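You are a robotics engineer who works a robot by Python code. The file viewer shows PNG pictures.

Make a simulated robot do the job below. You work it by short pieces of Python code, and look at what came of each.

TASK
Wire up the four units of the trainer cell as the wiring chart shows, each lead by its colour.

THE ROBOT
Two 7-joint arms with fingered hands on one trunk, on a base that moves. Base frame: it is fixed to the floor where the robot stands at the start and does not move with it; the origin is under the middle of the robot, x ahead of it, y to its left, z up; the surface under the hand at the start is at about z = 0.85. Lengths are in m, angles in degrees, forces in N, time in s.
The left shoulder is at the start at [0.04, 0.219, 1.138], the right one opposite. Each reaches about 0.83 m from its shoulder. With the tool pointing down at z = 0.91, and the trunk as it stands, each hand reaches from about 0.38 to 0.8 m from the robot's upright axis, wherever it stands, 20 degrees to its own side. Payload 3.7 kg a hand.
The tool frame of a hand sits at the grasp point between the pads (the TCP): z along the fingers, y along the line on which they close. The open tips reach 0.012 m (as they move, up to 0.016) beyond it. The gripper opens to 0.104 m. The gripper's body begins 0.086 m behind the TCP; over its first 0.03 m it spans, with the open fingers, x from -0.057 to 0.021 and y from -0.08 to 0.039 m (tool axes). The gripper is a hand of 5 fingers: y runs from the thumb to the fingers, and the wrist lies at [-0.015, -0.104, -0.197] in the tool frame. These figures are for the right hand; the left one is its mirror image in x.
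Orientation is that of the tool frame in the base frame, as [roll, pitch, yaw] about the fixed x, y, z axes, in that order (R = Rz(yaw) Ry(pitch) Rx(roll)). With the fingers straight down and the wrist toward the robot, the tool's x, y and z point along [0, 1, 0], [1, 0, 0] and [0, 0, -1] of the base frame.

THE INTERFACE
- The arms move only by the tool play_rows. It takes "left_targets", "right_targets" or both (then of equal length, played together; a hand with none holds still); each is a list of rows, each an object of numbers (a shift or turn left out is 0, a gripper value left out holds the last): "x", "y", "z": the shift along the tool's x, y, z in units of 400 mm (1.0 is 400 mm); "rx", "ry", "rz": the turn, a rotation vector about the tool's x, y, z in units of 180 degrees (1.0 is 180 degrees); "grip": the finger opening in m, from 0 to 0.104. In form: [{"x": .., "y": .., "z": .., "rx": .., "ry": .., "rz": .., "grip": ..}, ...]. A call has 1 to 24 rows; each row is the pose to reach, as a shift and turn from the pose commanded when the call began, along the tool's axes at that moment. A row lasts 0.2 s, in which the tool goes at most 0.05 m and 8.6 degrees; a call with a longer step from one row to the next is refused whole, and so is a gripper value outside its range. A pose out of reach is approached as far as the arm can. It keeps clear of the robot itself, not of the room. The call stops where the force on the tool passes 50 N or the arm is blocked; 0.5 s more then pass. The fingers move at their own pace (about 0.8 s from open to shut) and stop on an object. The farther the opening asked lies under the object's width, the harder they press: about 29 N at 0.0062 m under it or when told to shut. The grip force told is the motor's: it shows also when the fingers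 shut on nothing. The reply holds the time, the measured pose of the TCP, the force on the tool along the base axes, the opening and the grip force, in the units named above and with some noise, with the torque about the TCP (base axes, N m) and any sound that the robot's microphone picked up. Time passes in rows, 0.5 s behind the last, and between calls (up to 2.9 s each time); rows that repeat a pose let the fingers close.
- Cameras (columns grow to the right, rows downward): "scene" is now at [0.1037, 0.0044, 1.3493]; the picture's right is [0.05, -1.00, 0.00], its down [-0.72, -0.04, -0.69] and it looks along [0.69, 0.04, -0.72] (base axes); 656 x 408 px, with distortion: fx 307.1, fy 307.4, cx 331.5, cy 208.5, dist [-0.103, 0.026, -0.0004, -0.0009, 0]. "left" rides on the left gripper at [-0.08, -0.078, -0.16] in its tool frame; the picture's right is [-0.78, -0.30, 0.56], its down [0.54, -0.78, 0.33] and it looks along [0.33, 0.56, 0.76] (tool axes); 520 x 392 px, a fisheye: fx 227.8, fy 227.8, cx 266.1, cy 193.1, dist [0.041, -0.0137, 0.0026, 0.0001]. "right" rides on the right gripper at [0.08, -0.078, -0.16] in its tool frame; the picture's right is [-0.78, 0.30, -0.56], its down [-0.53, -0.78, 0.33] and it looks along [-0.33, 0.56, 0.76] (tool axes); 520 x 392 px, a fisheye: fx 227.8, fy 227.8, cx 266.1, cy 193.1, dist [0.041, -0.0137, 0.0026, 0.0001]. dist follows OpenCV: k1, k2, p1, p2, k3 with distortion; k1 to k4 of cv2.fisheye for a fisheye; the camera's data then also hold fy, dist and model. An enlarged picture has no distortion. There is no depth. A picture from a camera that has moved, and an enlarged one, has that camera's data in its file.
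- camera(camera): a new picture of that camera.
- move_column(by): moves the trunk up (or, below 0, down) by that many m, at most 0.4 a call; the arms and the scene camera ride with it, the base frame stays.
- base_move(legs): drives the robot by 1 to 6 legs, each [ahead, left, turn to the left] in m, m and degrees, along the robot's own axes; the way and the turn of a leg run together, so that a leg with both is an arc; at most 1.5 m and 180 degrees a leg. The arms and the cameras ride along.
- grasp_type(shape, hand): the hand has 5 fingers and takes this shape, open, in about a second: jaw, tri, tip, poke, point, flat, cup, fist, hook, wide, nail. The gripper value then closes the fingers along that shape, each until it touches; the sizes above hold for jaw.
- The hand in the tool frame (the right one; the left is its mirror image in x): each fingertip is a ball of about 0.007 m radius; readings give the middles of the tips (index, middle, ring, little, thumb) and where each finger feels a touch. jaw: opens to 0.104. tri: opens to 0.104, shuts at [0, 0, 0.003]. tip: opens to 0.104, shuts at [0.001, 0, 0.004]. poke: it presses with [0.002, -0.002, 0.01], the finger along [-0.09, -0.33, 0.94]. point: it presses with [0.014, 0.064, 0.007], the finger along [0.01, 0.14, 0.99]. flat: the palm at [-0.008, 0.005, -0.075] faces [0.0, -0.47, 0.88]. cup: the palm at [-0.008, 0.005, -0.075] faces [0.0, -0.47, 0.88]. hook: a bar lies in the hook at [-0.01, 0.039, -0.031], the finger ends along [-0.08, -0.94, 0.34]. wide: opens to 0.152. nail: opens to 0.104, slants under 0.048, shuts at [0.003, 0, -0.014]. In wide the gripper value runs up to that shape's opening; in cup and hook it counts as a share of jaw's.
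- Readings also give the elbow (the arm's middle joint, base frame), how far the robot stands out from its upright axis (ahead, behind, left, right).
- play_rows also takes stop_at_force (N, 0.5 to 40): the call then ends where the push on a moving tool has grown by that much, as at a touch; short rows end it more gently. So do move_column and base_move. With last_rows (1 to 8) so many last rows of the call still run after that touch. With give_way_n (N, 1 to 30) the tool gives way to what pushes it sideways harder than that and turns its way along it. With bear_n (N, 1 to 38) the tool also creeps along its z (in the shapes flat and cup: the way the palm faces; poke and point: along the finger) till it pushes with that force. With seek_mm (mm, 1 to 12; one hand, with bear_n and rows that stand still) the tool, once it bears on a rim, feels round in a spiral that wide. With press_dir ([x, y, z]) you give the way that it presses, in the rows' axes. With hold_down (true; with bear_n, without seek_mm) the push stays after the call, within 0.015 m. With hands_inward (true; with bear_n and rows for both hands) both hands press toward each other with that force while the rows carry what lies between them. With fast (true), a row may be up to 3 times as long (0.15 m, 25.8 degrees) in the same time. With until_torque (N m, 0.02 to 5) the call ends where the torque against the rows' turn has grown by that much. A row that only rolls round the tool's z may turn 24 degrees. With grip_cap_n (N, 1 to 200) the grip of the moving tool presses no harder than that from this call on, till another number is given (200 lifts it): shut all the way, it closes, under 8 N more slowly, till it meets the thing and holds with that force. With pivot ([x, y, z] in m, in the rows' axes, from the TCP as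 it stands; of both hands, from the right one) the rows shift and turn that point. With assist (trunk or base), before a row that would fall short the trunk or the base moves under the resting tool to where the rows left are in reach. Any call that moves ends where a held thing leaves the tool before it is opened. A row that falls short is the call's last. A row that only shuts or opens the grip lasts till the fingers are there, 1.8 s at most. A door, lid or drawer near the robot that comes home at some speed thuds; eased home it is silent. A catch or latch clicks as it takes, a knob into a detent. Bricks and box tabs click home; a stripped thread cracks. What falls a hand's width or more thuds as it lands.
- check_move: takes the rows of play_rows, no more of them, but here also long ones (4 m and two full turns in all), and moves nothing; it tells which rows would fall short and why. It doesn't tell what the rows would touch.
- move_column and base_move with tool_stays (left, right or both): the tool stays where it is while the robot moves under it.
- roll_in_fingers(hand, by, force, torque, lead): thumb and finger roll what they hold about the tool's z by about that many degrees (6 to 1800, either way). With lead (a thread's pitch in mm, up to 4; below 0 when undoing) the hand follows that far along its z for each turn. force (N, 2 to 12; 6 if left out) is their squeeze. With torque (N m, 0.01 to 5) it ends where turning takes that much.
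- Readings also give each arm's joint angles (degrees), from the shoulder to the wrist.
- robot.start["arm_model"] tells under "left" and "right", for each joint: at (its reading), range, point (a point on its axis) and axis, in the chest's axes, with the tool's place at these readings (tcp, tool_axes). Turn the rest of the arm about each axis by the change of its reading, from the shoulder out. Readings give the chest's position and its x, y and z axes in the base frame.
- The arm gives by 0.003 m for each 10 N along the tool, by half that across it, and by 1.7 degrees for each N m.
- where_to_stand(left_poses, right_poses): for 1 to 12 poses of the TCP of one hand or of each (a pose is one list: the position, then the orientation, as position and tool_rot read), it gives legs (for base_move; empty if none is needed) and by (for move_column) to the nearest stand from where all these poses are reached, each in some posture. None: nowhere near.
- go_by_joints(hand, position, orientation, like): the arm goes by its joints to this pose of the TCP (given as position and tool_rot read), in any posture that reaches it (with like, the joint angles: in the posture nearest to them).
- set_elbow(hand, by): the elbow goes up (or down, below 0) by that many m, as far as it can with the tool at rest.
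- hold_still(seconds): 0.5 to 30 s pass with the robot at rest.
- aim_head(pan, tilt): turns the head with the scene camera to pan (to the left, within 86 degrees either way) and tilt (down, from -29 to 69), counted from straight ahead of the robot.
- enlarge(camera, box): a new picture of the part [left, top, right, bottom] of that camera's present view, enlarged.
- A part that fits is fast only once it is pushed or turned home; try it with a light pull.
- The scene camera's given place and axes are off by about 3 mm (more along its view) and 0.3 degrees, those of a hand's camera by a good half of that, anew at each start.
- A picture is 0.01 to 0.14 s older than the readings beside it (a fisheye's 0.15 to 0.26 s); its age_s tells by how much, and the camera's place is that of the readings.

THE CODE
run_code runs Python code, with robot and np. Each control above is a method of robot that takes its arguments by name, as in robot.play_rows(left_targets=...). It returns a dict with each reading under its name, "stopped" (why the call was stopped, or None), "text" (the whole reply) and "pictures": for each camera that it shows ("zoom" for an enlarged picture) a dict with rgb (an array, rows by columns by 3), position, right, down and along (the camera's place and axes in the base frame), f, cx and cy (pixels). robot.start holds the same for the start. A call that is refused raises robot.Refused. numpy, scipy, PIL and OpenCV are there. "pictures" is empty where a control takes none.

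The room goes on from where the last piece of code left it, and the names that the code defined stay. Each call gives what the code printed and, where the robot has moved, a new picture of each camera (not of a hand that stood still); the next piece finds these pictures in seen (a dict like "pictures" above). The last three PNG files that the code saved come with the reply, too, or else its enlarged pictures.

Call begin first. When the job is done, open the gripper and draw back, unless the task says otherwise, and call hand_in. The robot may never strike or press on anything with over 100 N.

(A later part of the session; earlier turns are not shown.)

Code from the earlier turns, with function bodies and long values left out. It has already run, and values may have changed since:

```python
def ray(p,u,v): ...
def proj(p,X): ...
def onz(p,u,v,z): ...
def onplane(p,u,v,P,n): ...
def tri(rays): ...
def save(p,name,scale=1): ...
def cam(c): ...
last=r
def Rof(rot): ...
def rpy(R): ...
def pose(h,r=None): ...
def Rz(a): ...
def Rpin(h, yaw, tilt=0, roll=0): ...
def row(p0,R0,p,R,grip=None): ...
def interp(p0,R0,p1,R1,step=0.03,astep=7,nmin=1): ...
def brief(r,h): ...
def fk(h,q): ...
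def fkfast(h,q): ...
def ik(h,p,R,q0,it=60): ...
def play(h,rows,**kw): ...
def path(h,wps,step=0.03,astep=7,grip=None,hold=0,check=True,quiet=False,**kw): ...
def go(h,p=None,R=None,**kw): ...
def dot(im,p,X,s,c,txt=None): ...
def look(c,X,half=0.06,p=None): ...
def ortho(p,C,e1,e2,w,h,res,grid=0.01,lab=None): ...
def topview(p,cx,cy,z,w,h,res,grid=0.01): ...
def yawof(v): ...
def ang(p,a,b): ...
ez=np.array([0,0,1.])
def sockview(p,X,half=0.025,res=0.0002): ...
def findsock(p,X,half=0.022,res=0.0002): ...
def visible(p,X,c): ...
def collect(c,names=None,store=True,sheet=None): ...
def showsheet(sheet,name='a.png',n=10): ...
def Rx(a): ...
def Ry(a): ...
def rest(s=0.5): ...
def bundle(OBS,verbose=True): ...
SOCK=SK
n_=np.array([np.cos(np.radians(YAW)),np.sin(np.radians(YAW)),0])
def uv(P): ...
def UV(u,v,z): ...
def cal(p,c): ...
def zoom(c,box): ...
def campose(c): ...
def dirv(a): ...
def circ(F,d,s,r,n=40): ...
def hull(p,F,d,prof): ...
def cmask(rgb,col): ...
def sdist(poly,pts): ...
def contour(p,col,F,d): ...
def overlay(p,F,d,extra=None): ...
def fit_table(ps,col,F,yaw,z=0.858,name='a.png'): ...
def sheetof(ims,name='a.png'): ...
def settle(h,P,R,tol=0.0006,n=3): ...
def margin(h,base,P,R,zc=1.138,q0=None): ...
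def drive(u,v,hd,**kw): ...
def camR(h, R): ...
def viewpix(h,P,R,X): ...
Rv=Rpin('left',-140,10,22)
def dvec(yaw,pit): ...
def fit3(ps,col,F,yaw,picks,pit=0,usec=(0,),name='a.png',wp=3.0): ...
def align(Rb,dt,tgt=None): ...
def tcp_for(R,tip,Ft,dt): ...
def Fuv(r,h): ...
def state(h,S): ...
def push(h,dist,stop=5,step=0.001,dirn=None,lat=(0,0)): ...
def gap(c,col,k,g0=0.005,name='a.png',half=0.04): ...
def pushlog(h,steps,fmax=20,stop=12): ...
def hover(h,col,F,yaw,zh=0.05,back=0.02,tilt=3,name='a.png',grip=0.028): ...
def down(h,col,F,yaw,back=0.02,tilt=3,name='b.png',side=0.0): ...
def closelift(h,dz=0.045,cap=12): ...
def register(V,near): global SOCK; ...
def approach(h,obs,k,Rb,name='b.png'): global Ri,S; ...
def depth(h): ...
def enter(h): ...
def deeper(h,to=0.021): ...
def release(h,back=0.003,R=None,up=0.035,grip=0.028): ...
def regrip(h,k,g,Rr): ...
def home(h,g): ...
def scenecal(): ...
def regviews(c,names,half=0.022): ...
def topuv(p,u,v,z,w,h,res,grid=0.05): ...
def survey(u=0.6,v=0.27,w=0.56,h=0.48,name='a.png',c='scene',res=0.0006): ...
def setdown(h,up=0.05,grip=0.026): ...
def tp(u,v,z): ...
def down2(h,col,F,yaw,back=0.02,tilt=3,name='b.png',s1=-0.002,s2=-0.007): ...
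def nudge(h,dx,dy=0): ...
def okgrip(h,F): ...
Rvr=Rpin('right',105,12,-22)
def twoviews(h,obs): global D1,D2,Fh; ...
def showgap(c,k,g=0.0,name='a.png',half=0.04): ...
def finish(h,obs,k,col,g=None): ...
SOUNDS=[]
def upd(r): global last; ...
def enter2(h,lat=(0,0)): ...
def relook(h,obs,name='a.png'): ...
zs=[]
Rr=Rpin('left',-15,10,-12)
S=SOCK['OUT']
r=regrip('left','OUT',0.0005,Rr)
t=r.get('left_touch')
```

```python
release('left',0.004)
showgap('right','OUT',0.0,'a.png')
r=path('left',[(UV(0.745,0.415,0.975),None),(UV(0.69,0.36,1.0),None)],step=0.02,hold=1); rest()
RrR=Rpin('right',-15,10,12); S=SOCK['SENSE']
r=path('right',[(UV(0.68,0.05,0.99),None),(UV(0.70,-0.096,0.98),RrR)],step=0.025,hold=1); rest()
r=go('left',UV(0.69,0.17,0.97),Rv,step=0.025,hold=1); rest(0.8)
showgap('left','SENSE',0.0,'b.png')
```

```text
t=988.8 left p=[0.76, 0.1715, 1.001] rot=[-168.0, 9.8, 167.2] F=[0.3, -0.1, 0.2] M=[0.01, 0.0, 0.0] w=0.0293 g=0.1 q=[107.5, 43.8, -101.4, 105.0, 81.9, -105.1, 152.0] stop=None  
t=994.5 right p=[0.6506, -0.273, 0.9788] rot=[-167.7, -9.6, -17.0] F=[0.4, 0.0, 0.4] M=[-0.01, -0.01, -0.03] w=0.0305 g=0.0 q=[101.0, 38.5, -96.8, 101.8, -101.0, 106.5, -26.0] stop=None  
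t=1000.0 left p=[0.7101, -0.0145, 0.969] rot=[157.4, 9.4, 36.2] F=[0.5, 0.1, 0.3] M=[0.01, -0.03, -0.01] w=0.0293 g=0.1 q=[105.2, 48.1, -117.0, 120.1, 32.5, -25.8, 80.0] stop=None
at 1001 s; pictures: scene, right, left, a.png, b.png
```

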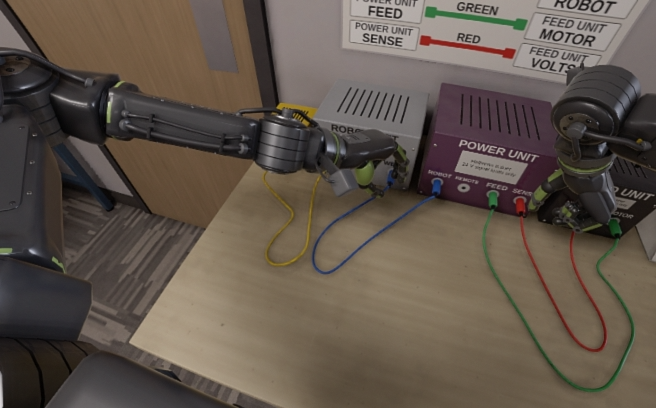

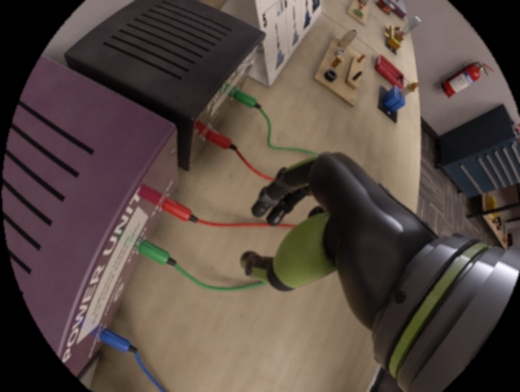

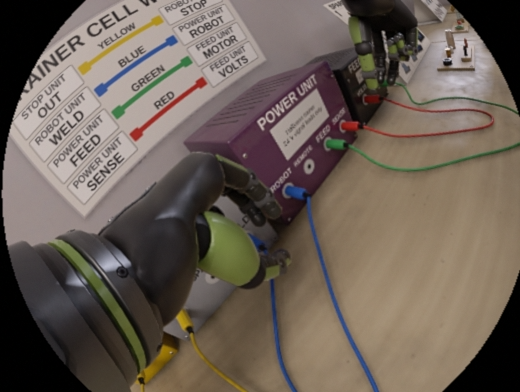

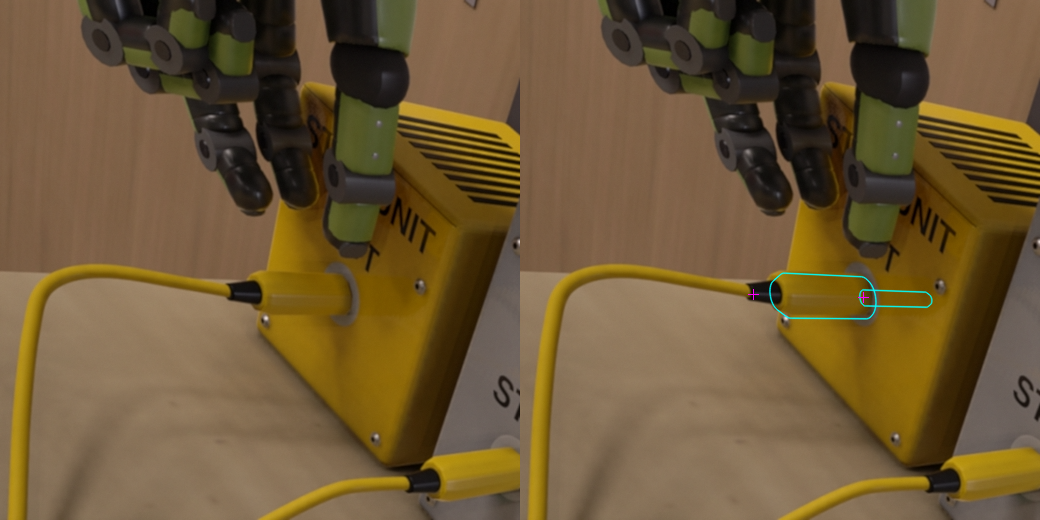

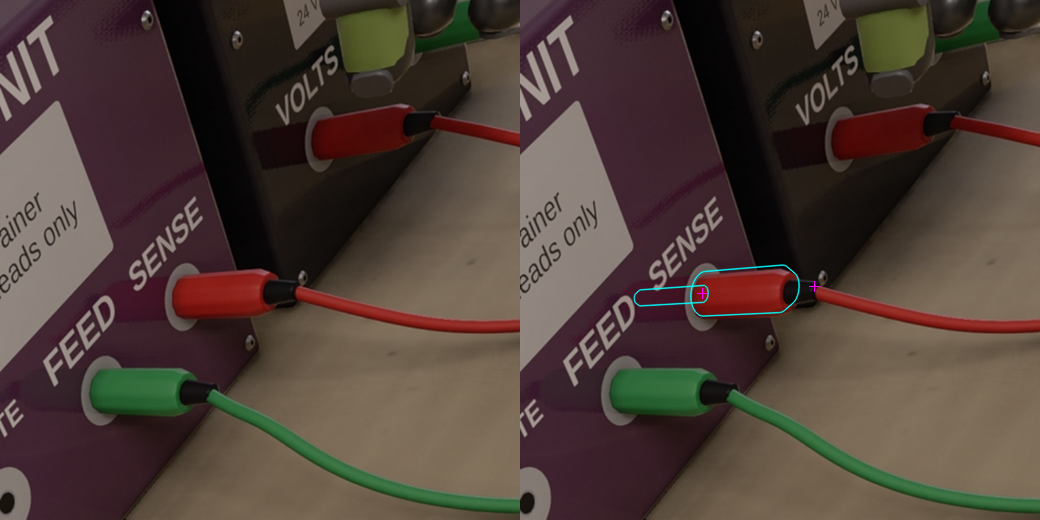

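```python
S=SOCK['SENSE']
r=path('right',[(S-n_*0.04+ez*0.06,RrR),(S-n_*0.026+ez*0.04,RrR)],step=0.015,hold=1); rest()
r=regrip('right','SENSE',0.0005,RrR); t=r.get('right_touch')
showgap('left','SENSE',0.0,'a.png')
if t and t[0] and t[1] and t[4]:
    pushlog('right',[0.002]*6,fmax=13)
    showgap('left','SENSE',0.0,'b.png')
```

```text
t=1002.6 right p=[0.7202, -0.289, 0.9425] rot=[-168.0, -9.8, -17.3] F=[-0.5, 0.3, 0.4] M=[0.03, -0.04, 0.02] w=0.0305 g=0.1 q=[98.4, 30.1, -102.3, 82.8, -104.1, 97.8, -34.4] stop=None  
axis pt in tool [0.9 0.1 0.2]
t=1009.2 right p=[0.7239, -0.2908, 0.9012] rot=[-167.7, -10.0, -17.0] F=[1.38, 1.22, -0.23] M=[0.0, -0.02, 0.01] w=0.0093 g=20.0 q=[94.3, 29.6, -103.8, 81.3, -106.8, 93.4, -33.7] stop=None  ['right_touch: [[0.0078, 0.0081, 0.0024], [-0.0085, 0.0072, 0.0018], -, -, [-0.0006, -0.008, 0.0031]]']
moved [ 0.6 -0.3  0.1] F [-2.68  1.48  0.  ] M [ 0.03 -0.02  0.01] w 0.0093 g 19.9  []
moved [ 1.1 -0.4 -1.6] F [-5.91  2.14  0.13] M [-0.02 -0.01 -0.02] w 0.0092 g 20.2  []
moved [ 2.9 -1.3  0.1] F [-10.14   0.96  -0.09] M [-0.   -0.02 -0.01] w 0.0093 g 19.9  []
moved [ 2.9  0.6 -1.7] F [-13.14   1.28  -0.07] M [ 0.03  0.04 -0.04] w 0.0093 g 20.3  []
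at 1014 s; pictures: scene, right, a.png, b.png
```

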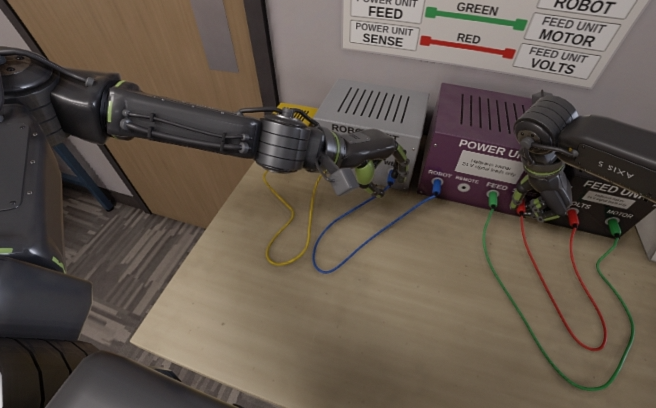

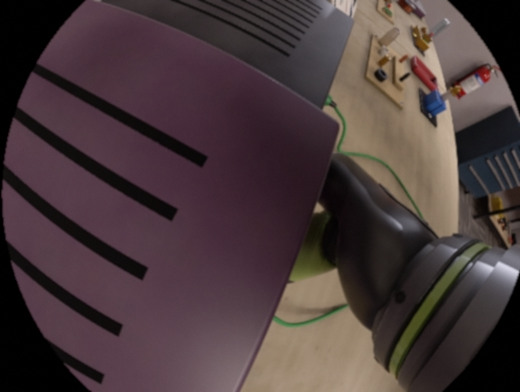

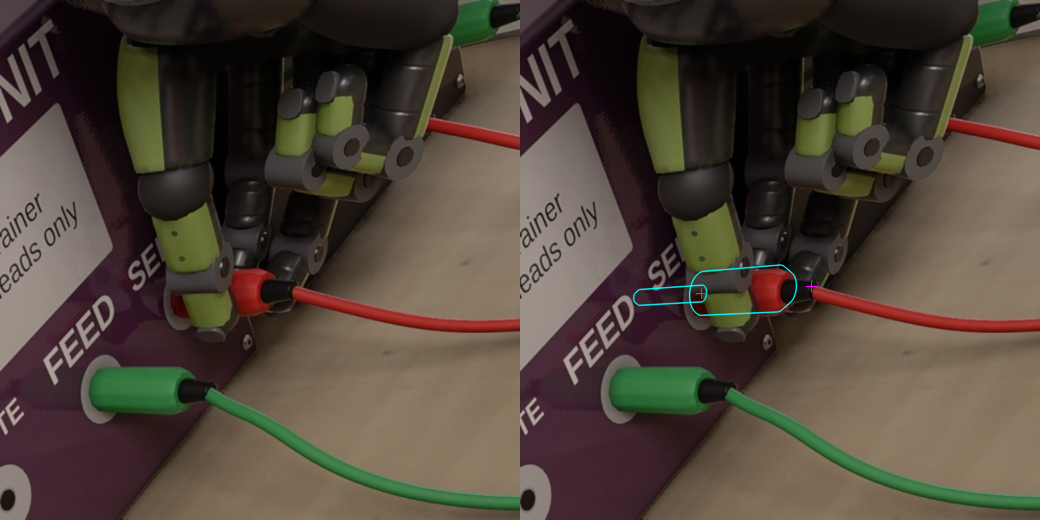

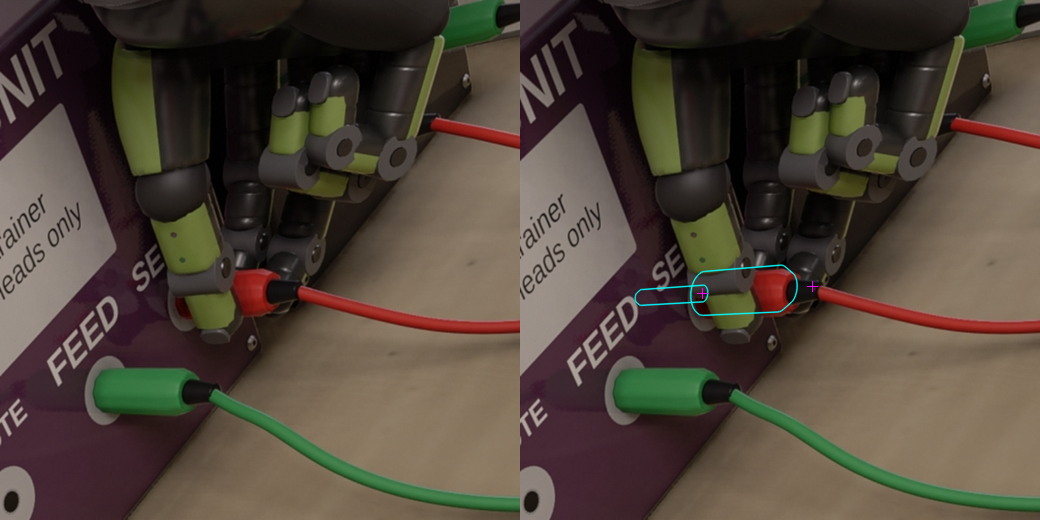

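```python
release('right',0.004)
S=SOCK['VOLTS']
r=path('right',[(SOCK['SENSE']-n_*0.05+ez*0.06,RrR),(S-n_*0.05+ez*0.06,RrR),(S-n_*0.026+ez*0.04,RrR)],step=0.015,hold=1); rest()
r=go('left',UV(0.69,0.075,0.975),Rv,step=0.02,hold=1); rest(0.8)
showgap('left','VOLTS',0.0,'a.png')
```

```text
t=1023.0 right p=[0.6915, -0.3884, 0.9428] rot=[-167.9, -9.8, -17.2] F=[0.3, 0.1, -0.1] M=[-0.01, 0.0, -0.01] w=0.0281 g=0.0 q=[98.7, 43.1, -102.8, 84.5, -107.7, 94.1, -45.1] stop=None  
t=1025.9 left p=[0.6862, -0.1079, 0.9766] rot=[157.7, 9.4, 35.8] F=[1.3, 0.9, 0.0] M=[-0.02, 0.01, 0.0] w=0.0293 g=0.0 q=[101.4, 31.9, -109.9, 115.0, 31.9, -36.0, 86.9] stop=None
at 1027 s; pictures: scene, right, left, a.png
```

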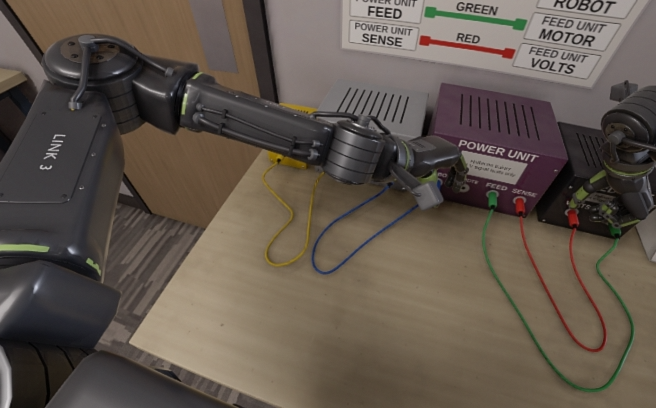

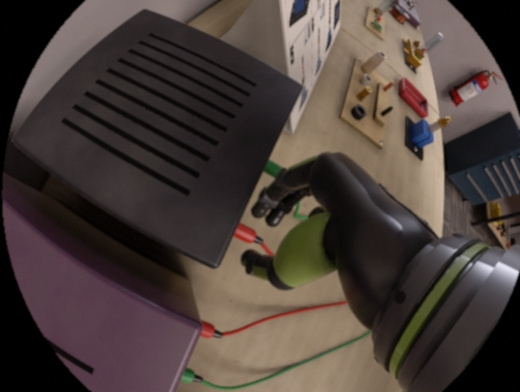

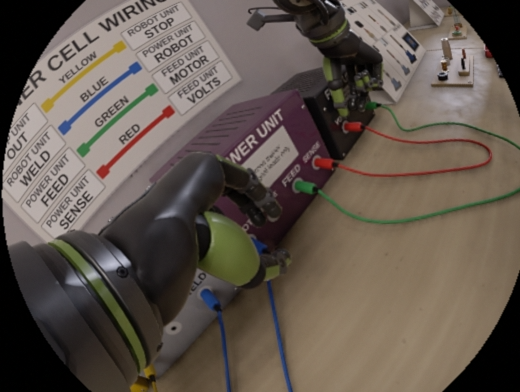

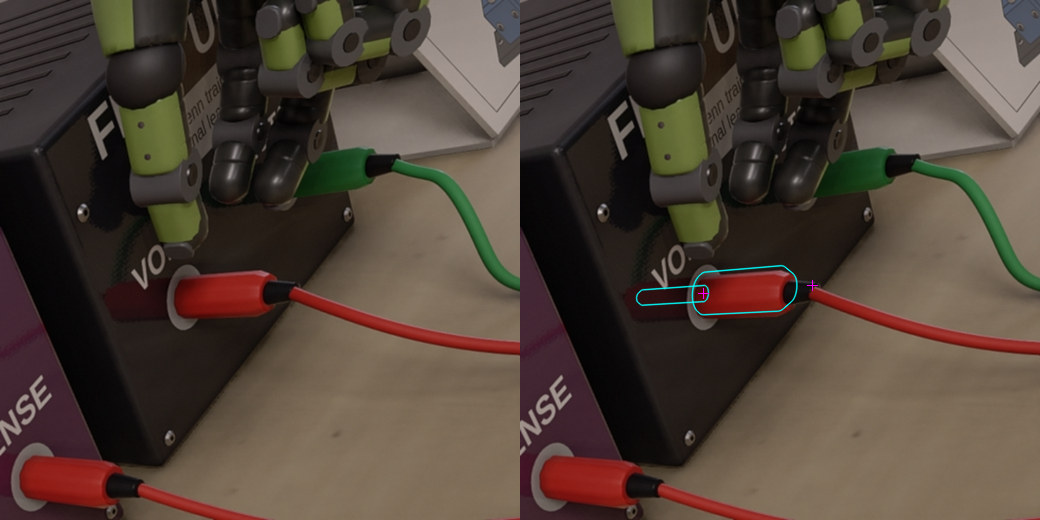

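```python
r=regrip('right','VOLTS',0.0005,RrR); t=r.get('right_touch')
if t and t[0] and t[1] and t[4]:
    pushlog('right',[0.002]*6,fmax=13)
    showgap('left','VOLTS',0.0,'a.png')
    release('right',0.004)
    showgap('left','VOLTS',0.0,'b.png')
```

```text
axis pt in tool [-0.2  1.4  4.2]
axis pt in tool [ 0.  -1.9 -0.7]
t=1033.2 right p=[0.6961, -0.3934, 0.8997] rot=[-167.8, -9.7, -16.7] F=[-0.26, 0.59, 0.05] M=[0.03, -0.01, 0.01] w=0.008 g=20.0 q=[94.4, 42.6, -104.0, 82.7, -110.2, 89.5, -44.6] stop=None  ['right_touch: [[0.0082, 0.0067, 0.0045], [-0.0065, 0.0063, 0.0023], -, -, [-0.0005, -0.0087, 0.003]]']
moved [ 0.8 -0.5  0. ] F [-5.11  0.66  0.18] M [ 0.05 -0.02 -0.04] w 0.0079 g 20.4  []
moved [ 0.3 -0.5  1.8] F [-7.83  0.89 -0.5 ] M [-0.01  0.02 -0.01] w 0.008 g 19.8  []
moved [ 0.7 -0.5  1.7] F [-11.34   0.1   -0.23] M [-0.02  0.05  0.  ] w 0.008 g 19.5  []
moved [ 5.1 -1.1  2.2] F [-12.52   0.66  -0.17] M [0.01 0.05 0.05] w 0.0076 g 19.9  []
moved [ 5.3 -1.   2.3] F [-15.36   0.16  -1.17] M [-0.05  0.01  0.05] w 0.0079 g 20.1  []
at 1046 s; pictures: scene, right, a.png, b.png
```

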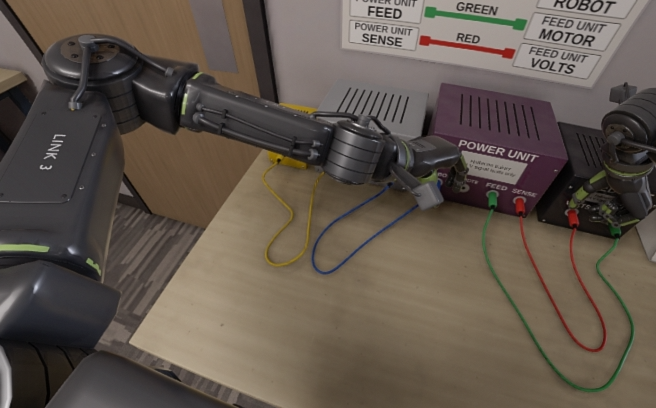

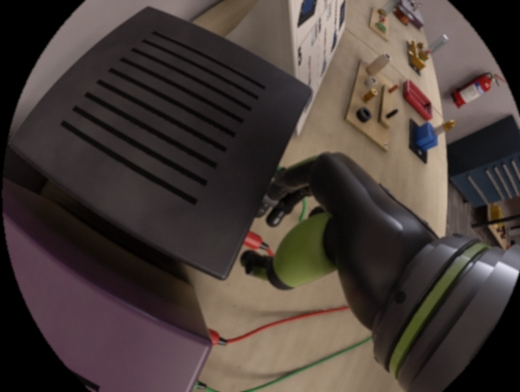

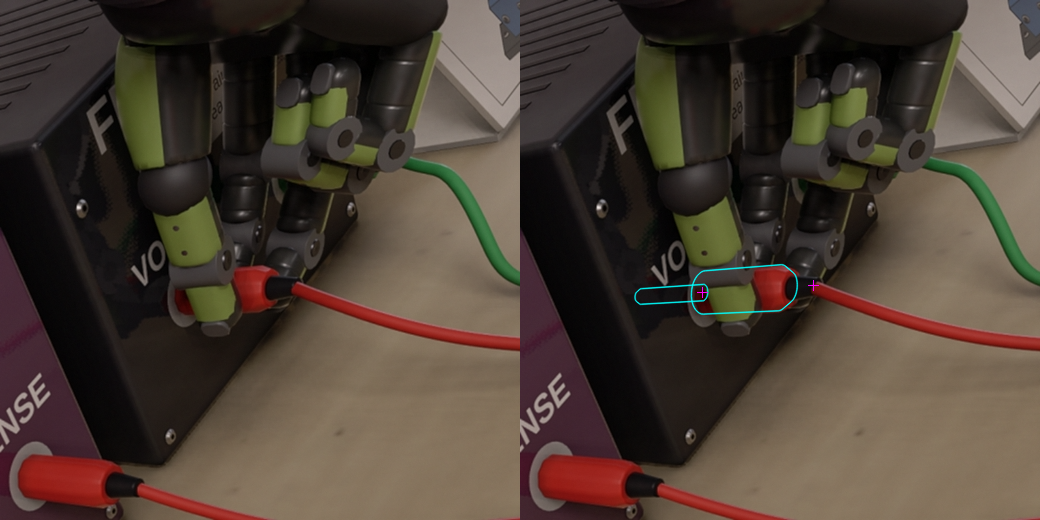

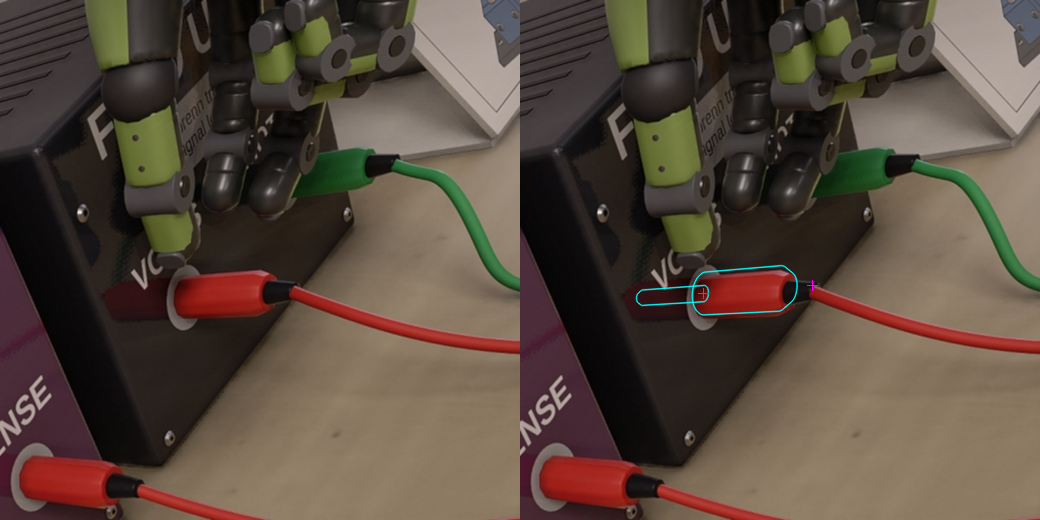

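```python
r=path('right',[(UV(0.745,-0.198,0.975),None),(UV(0.64,-0.17,1.05),None)],step=0.02,hold=1); rest(0.8)
showgap('left','MOTOR',0.0,'a.png')
r=path('left',[(UV(0.65,0.15,1.03),None),(UV(0.62,0.36,1.06),Rpin('left',-15,10,-12))],step=0.025,hold=1); rest()
r=play('left',[{'grip':0.08}]*3); r=play('right',[{'grip':0.08}]*3)
r=drive(0.05,0.07,-15); rest(1.0)
for h in ('left','right'): print(h,uv(pose(h)[0]), last[h+'_width'])
```

```text
t=1048.6 right p=[0.5693, -0.3313, 1.0498] rot=[-167.7, -9.5, -16.8] F=[0.2, -0.1, 0.3] M=[-0.02, 0.02, -0.03] w=0.0285 g=0.0 q=[125.1, 53.5, -111.5, 114.9, -89.6, 104.8, -31.5] stop=None  
t=1055.8 left p=[0.6881, 0.1886, 1.0583] rot=[-167.8, 9.6, 167.2] F=[0.1, 1.1, -0.2] M=[0.0, -0.04, -0.01] w=0.0293 g=0.1 q=[129.9, 46.6, -114.1, 118.0, 97.9, -102.9, 157.6] stop=None  
base [0.0521 0.0659] -15.3 None chest z 1.1493
left [0.4689 0.3128 1.0589] 0.0781
right [ 0.487  -0.2193  1.0494] 0.0803
at 1062 s; pictures: scene, right, left, a.png
```

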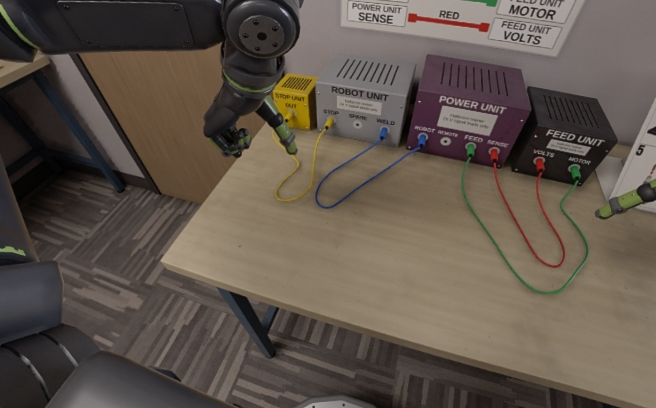

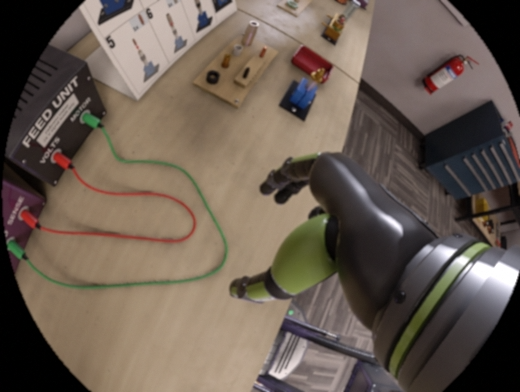

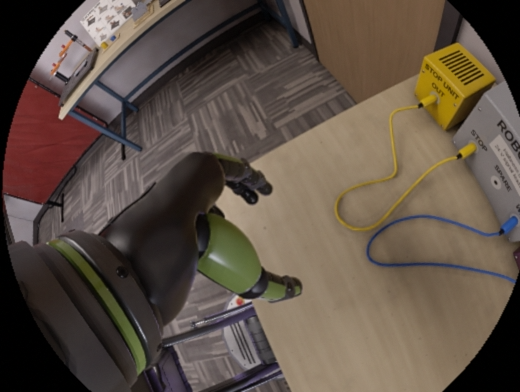

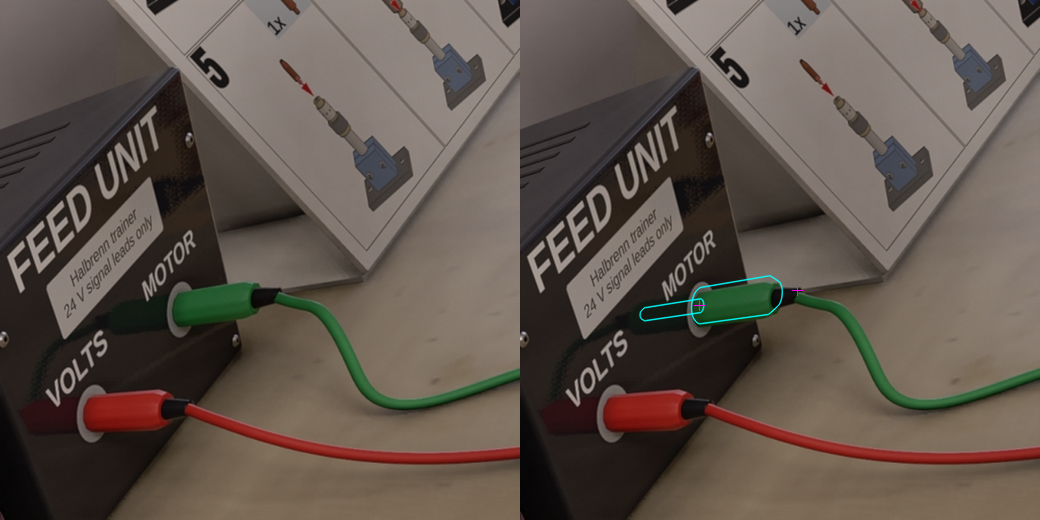

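```python
r=go('left',UV(0.45,0.42,1.04),None,step=0.025,hold=1,quiet=True); rest()
r=upd(robot.aim_head(pan=-4,tilt=25)); rest(1.0)
from PIL import Image
p=robot.camera(camera='scene')['pictures']['scene']
pts=[proj(p,X)[0] for X in (UV(0.80,0.48,0.85),UV(0.8,-0.36,0.85),UV(0.98,0.35,1.38),UV(0.98,-0.2,1.38),UV(0.6,0.1,0.85))]
print(np.array(pts).round())
z=robot.enlarge(camera='scene',box=[120,20,560,330])['pictures']['zoom']; Image.fromarray(z['rgb'].astype(np.uint8)).save('a.png')
u0,v0=proj(p,SOCK['OUT'])[0]; u1,v1=proj(p,SOCK['MOTOR'])[0]
z=robot.enlarge(camera='scene',box=[float(u0-30),float(v0-70),float((u0+u1)/2+20),float(v0+60)])['pictures']['zoom']; Image.fromarray(z['rgb'].astype(np.uint8)).save('b.png')
z=robot.enlarge(camera='scene',box=[float((u0+u1)/2-25),float(v1-80),float(u1+35),float(v1+50)])['pictures']['zoom']; Image.fromarray(z['rgb'].astype(np.uint8)).save('c.png')
```

```text
[[156. 299.]
 [466. 284.]
 [190.  76.]
 [411.  74.]
 [298. 358.]]
at 1066 s; pictures: scene, left, a.png, b.png, c.png
```

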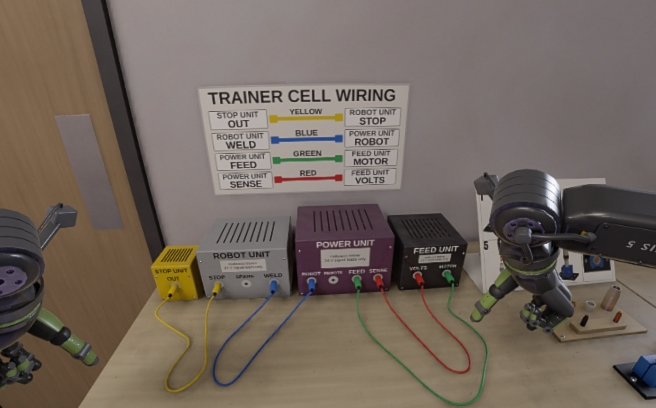

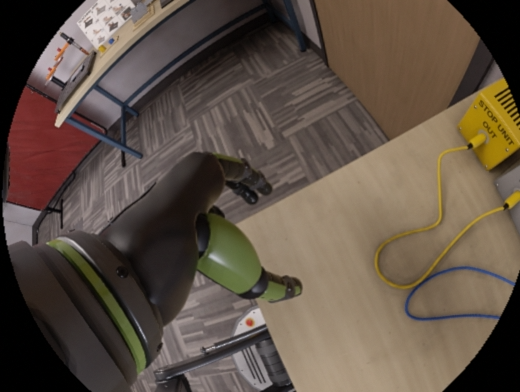

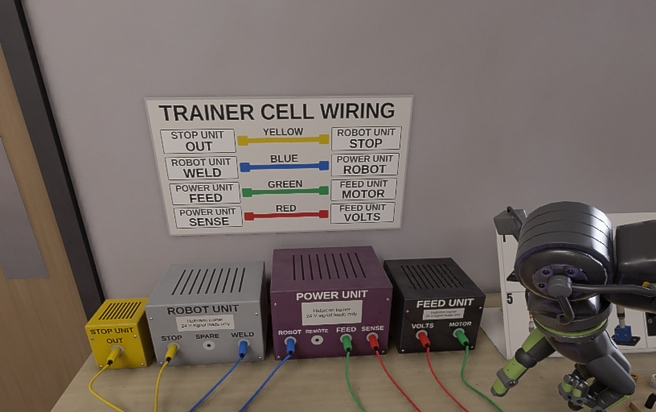

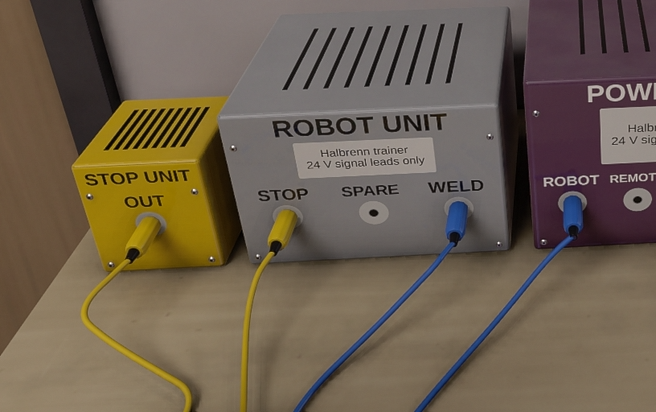

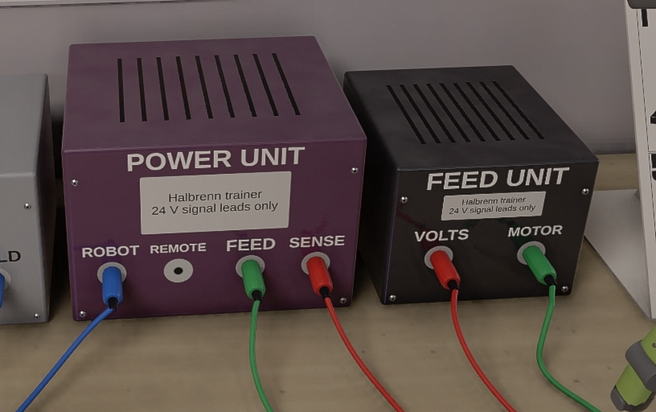

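Request:
hand_in()

```text
Handed in.
```

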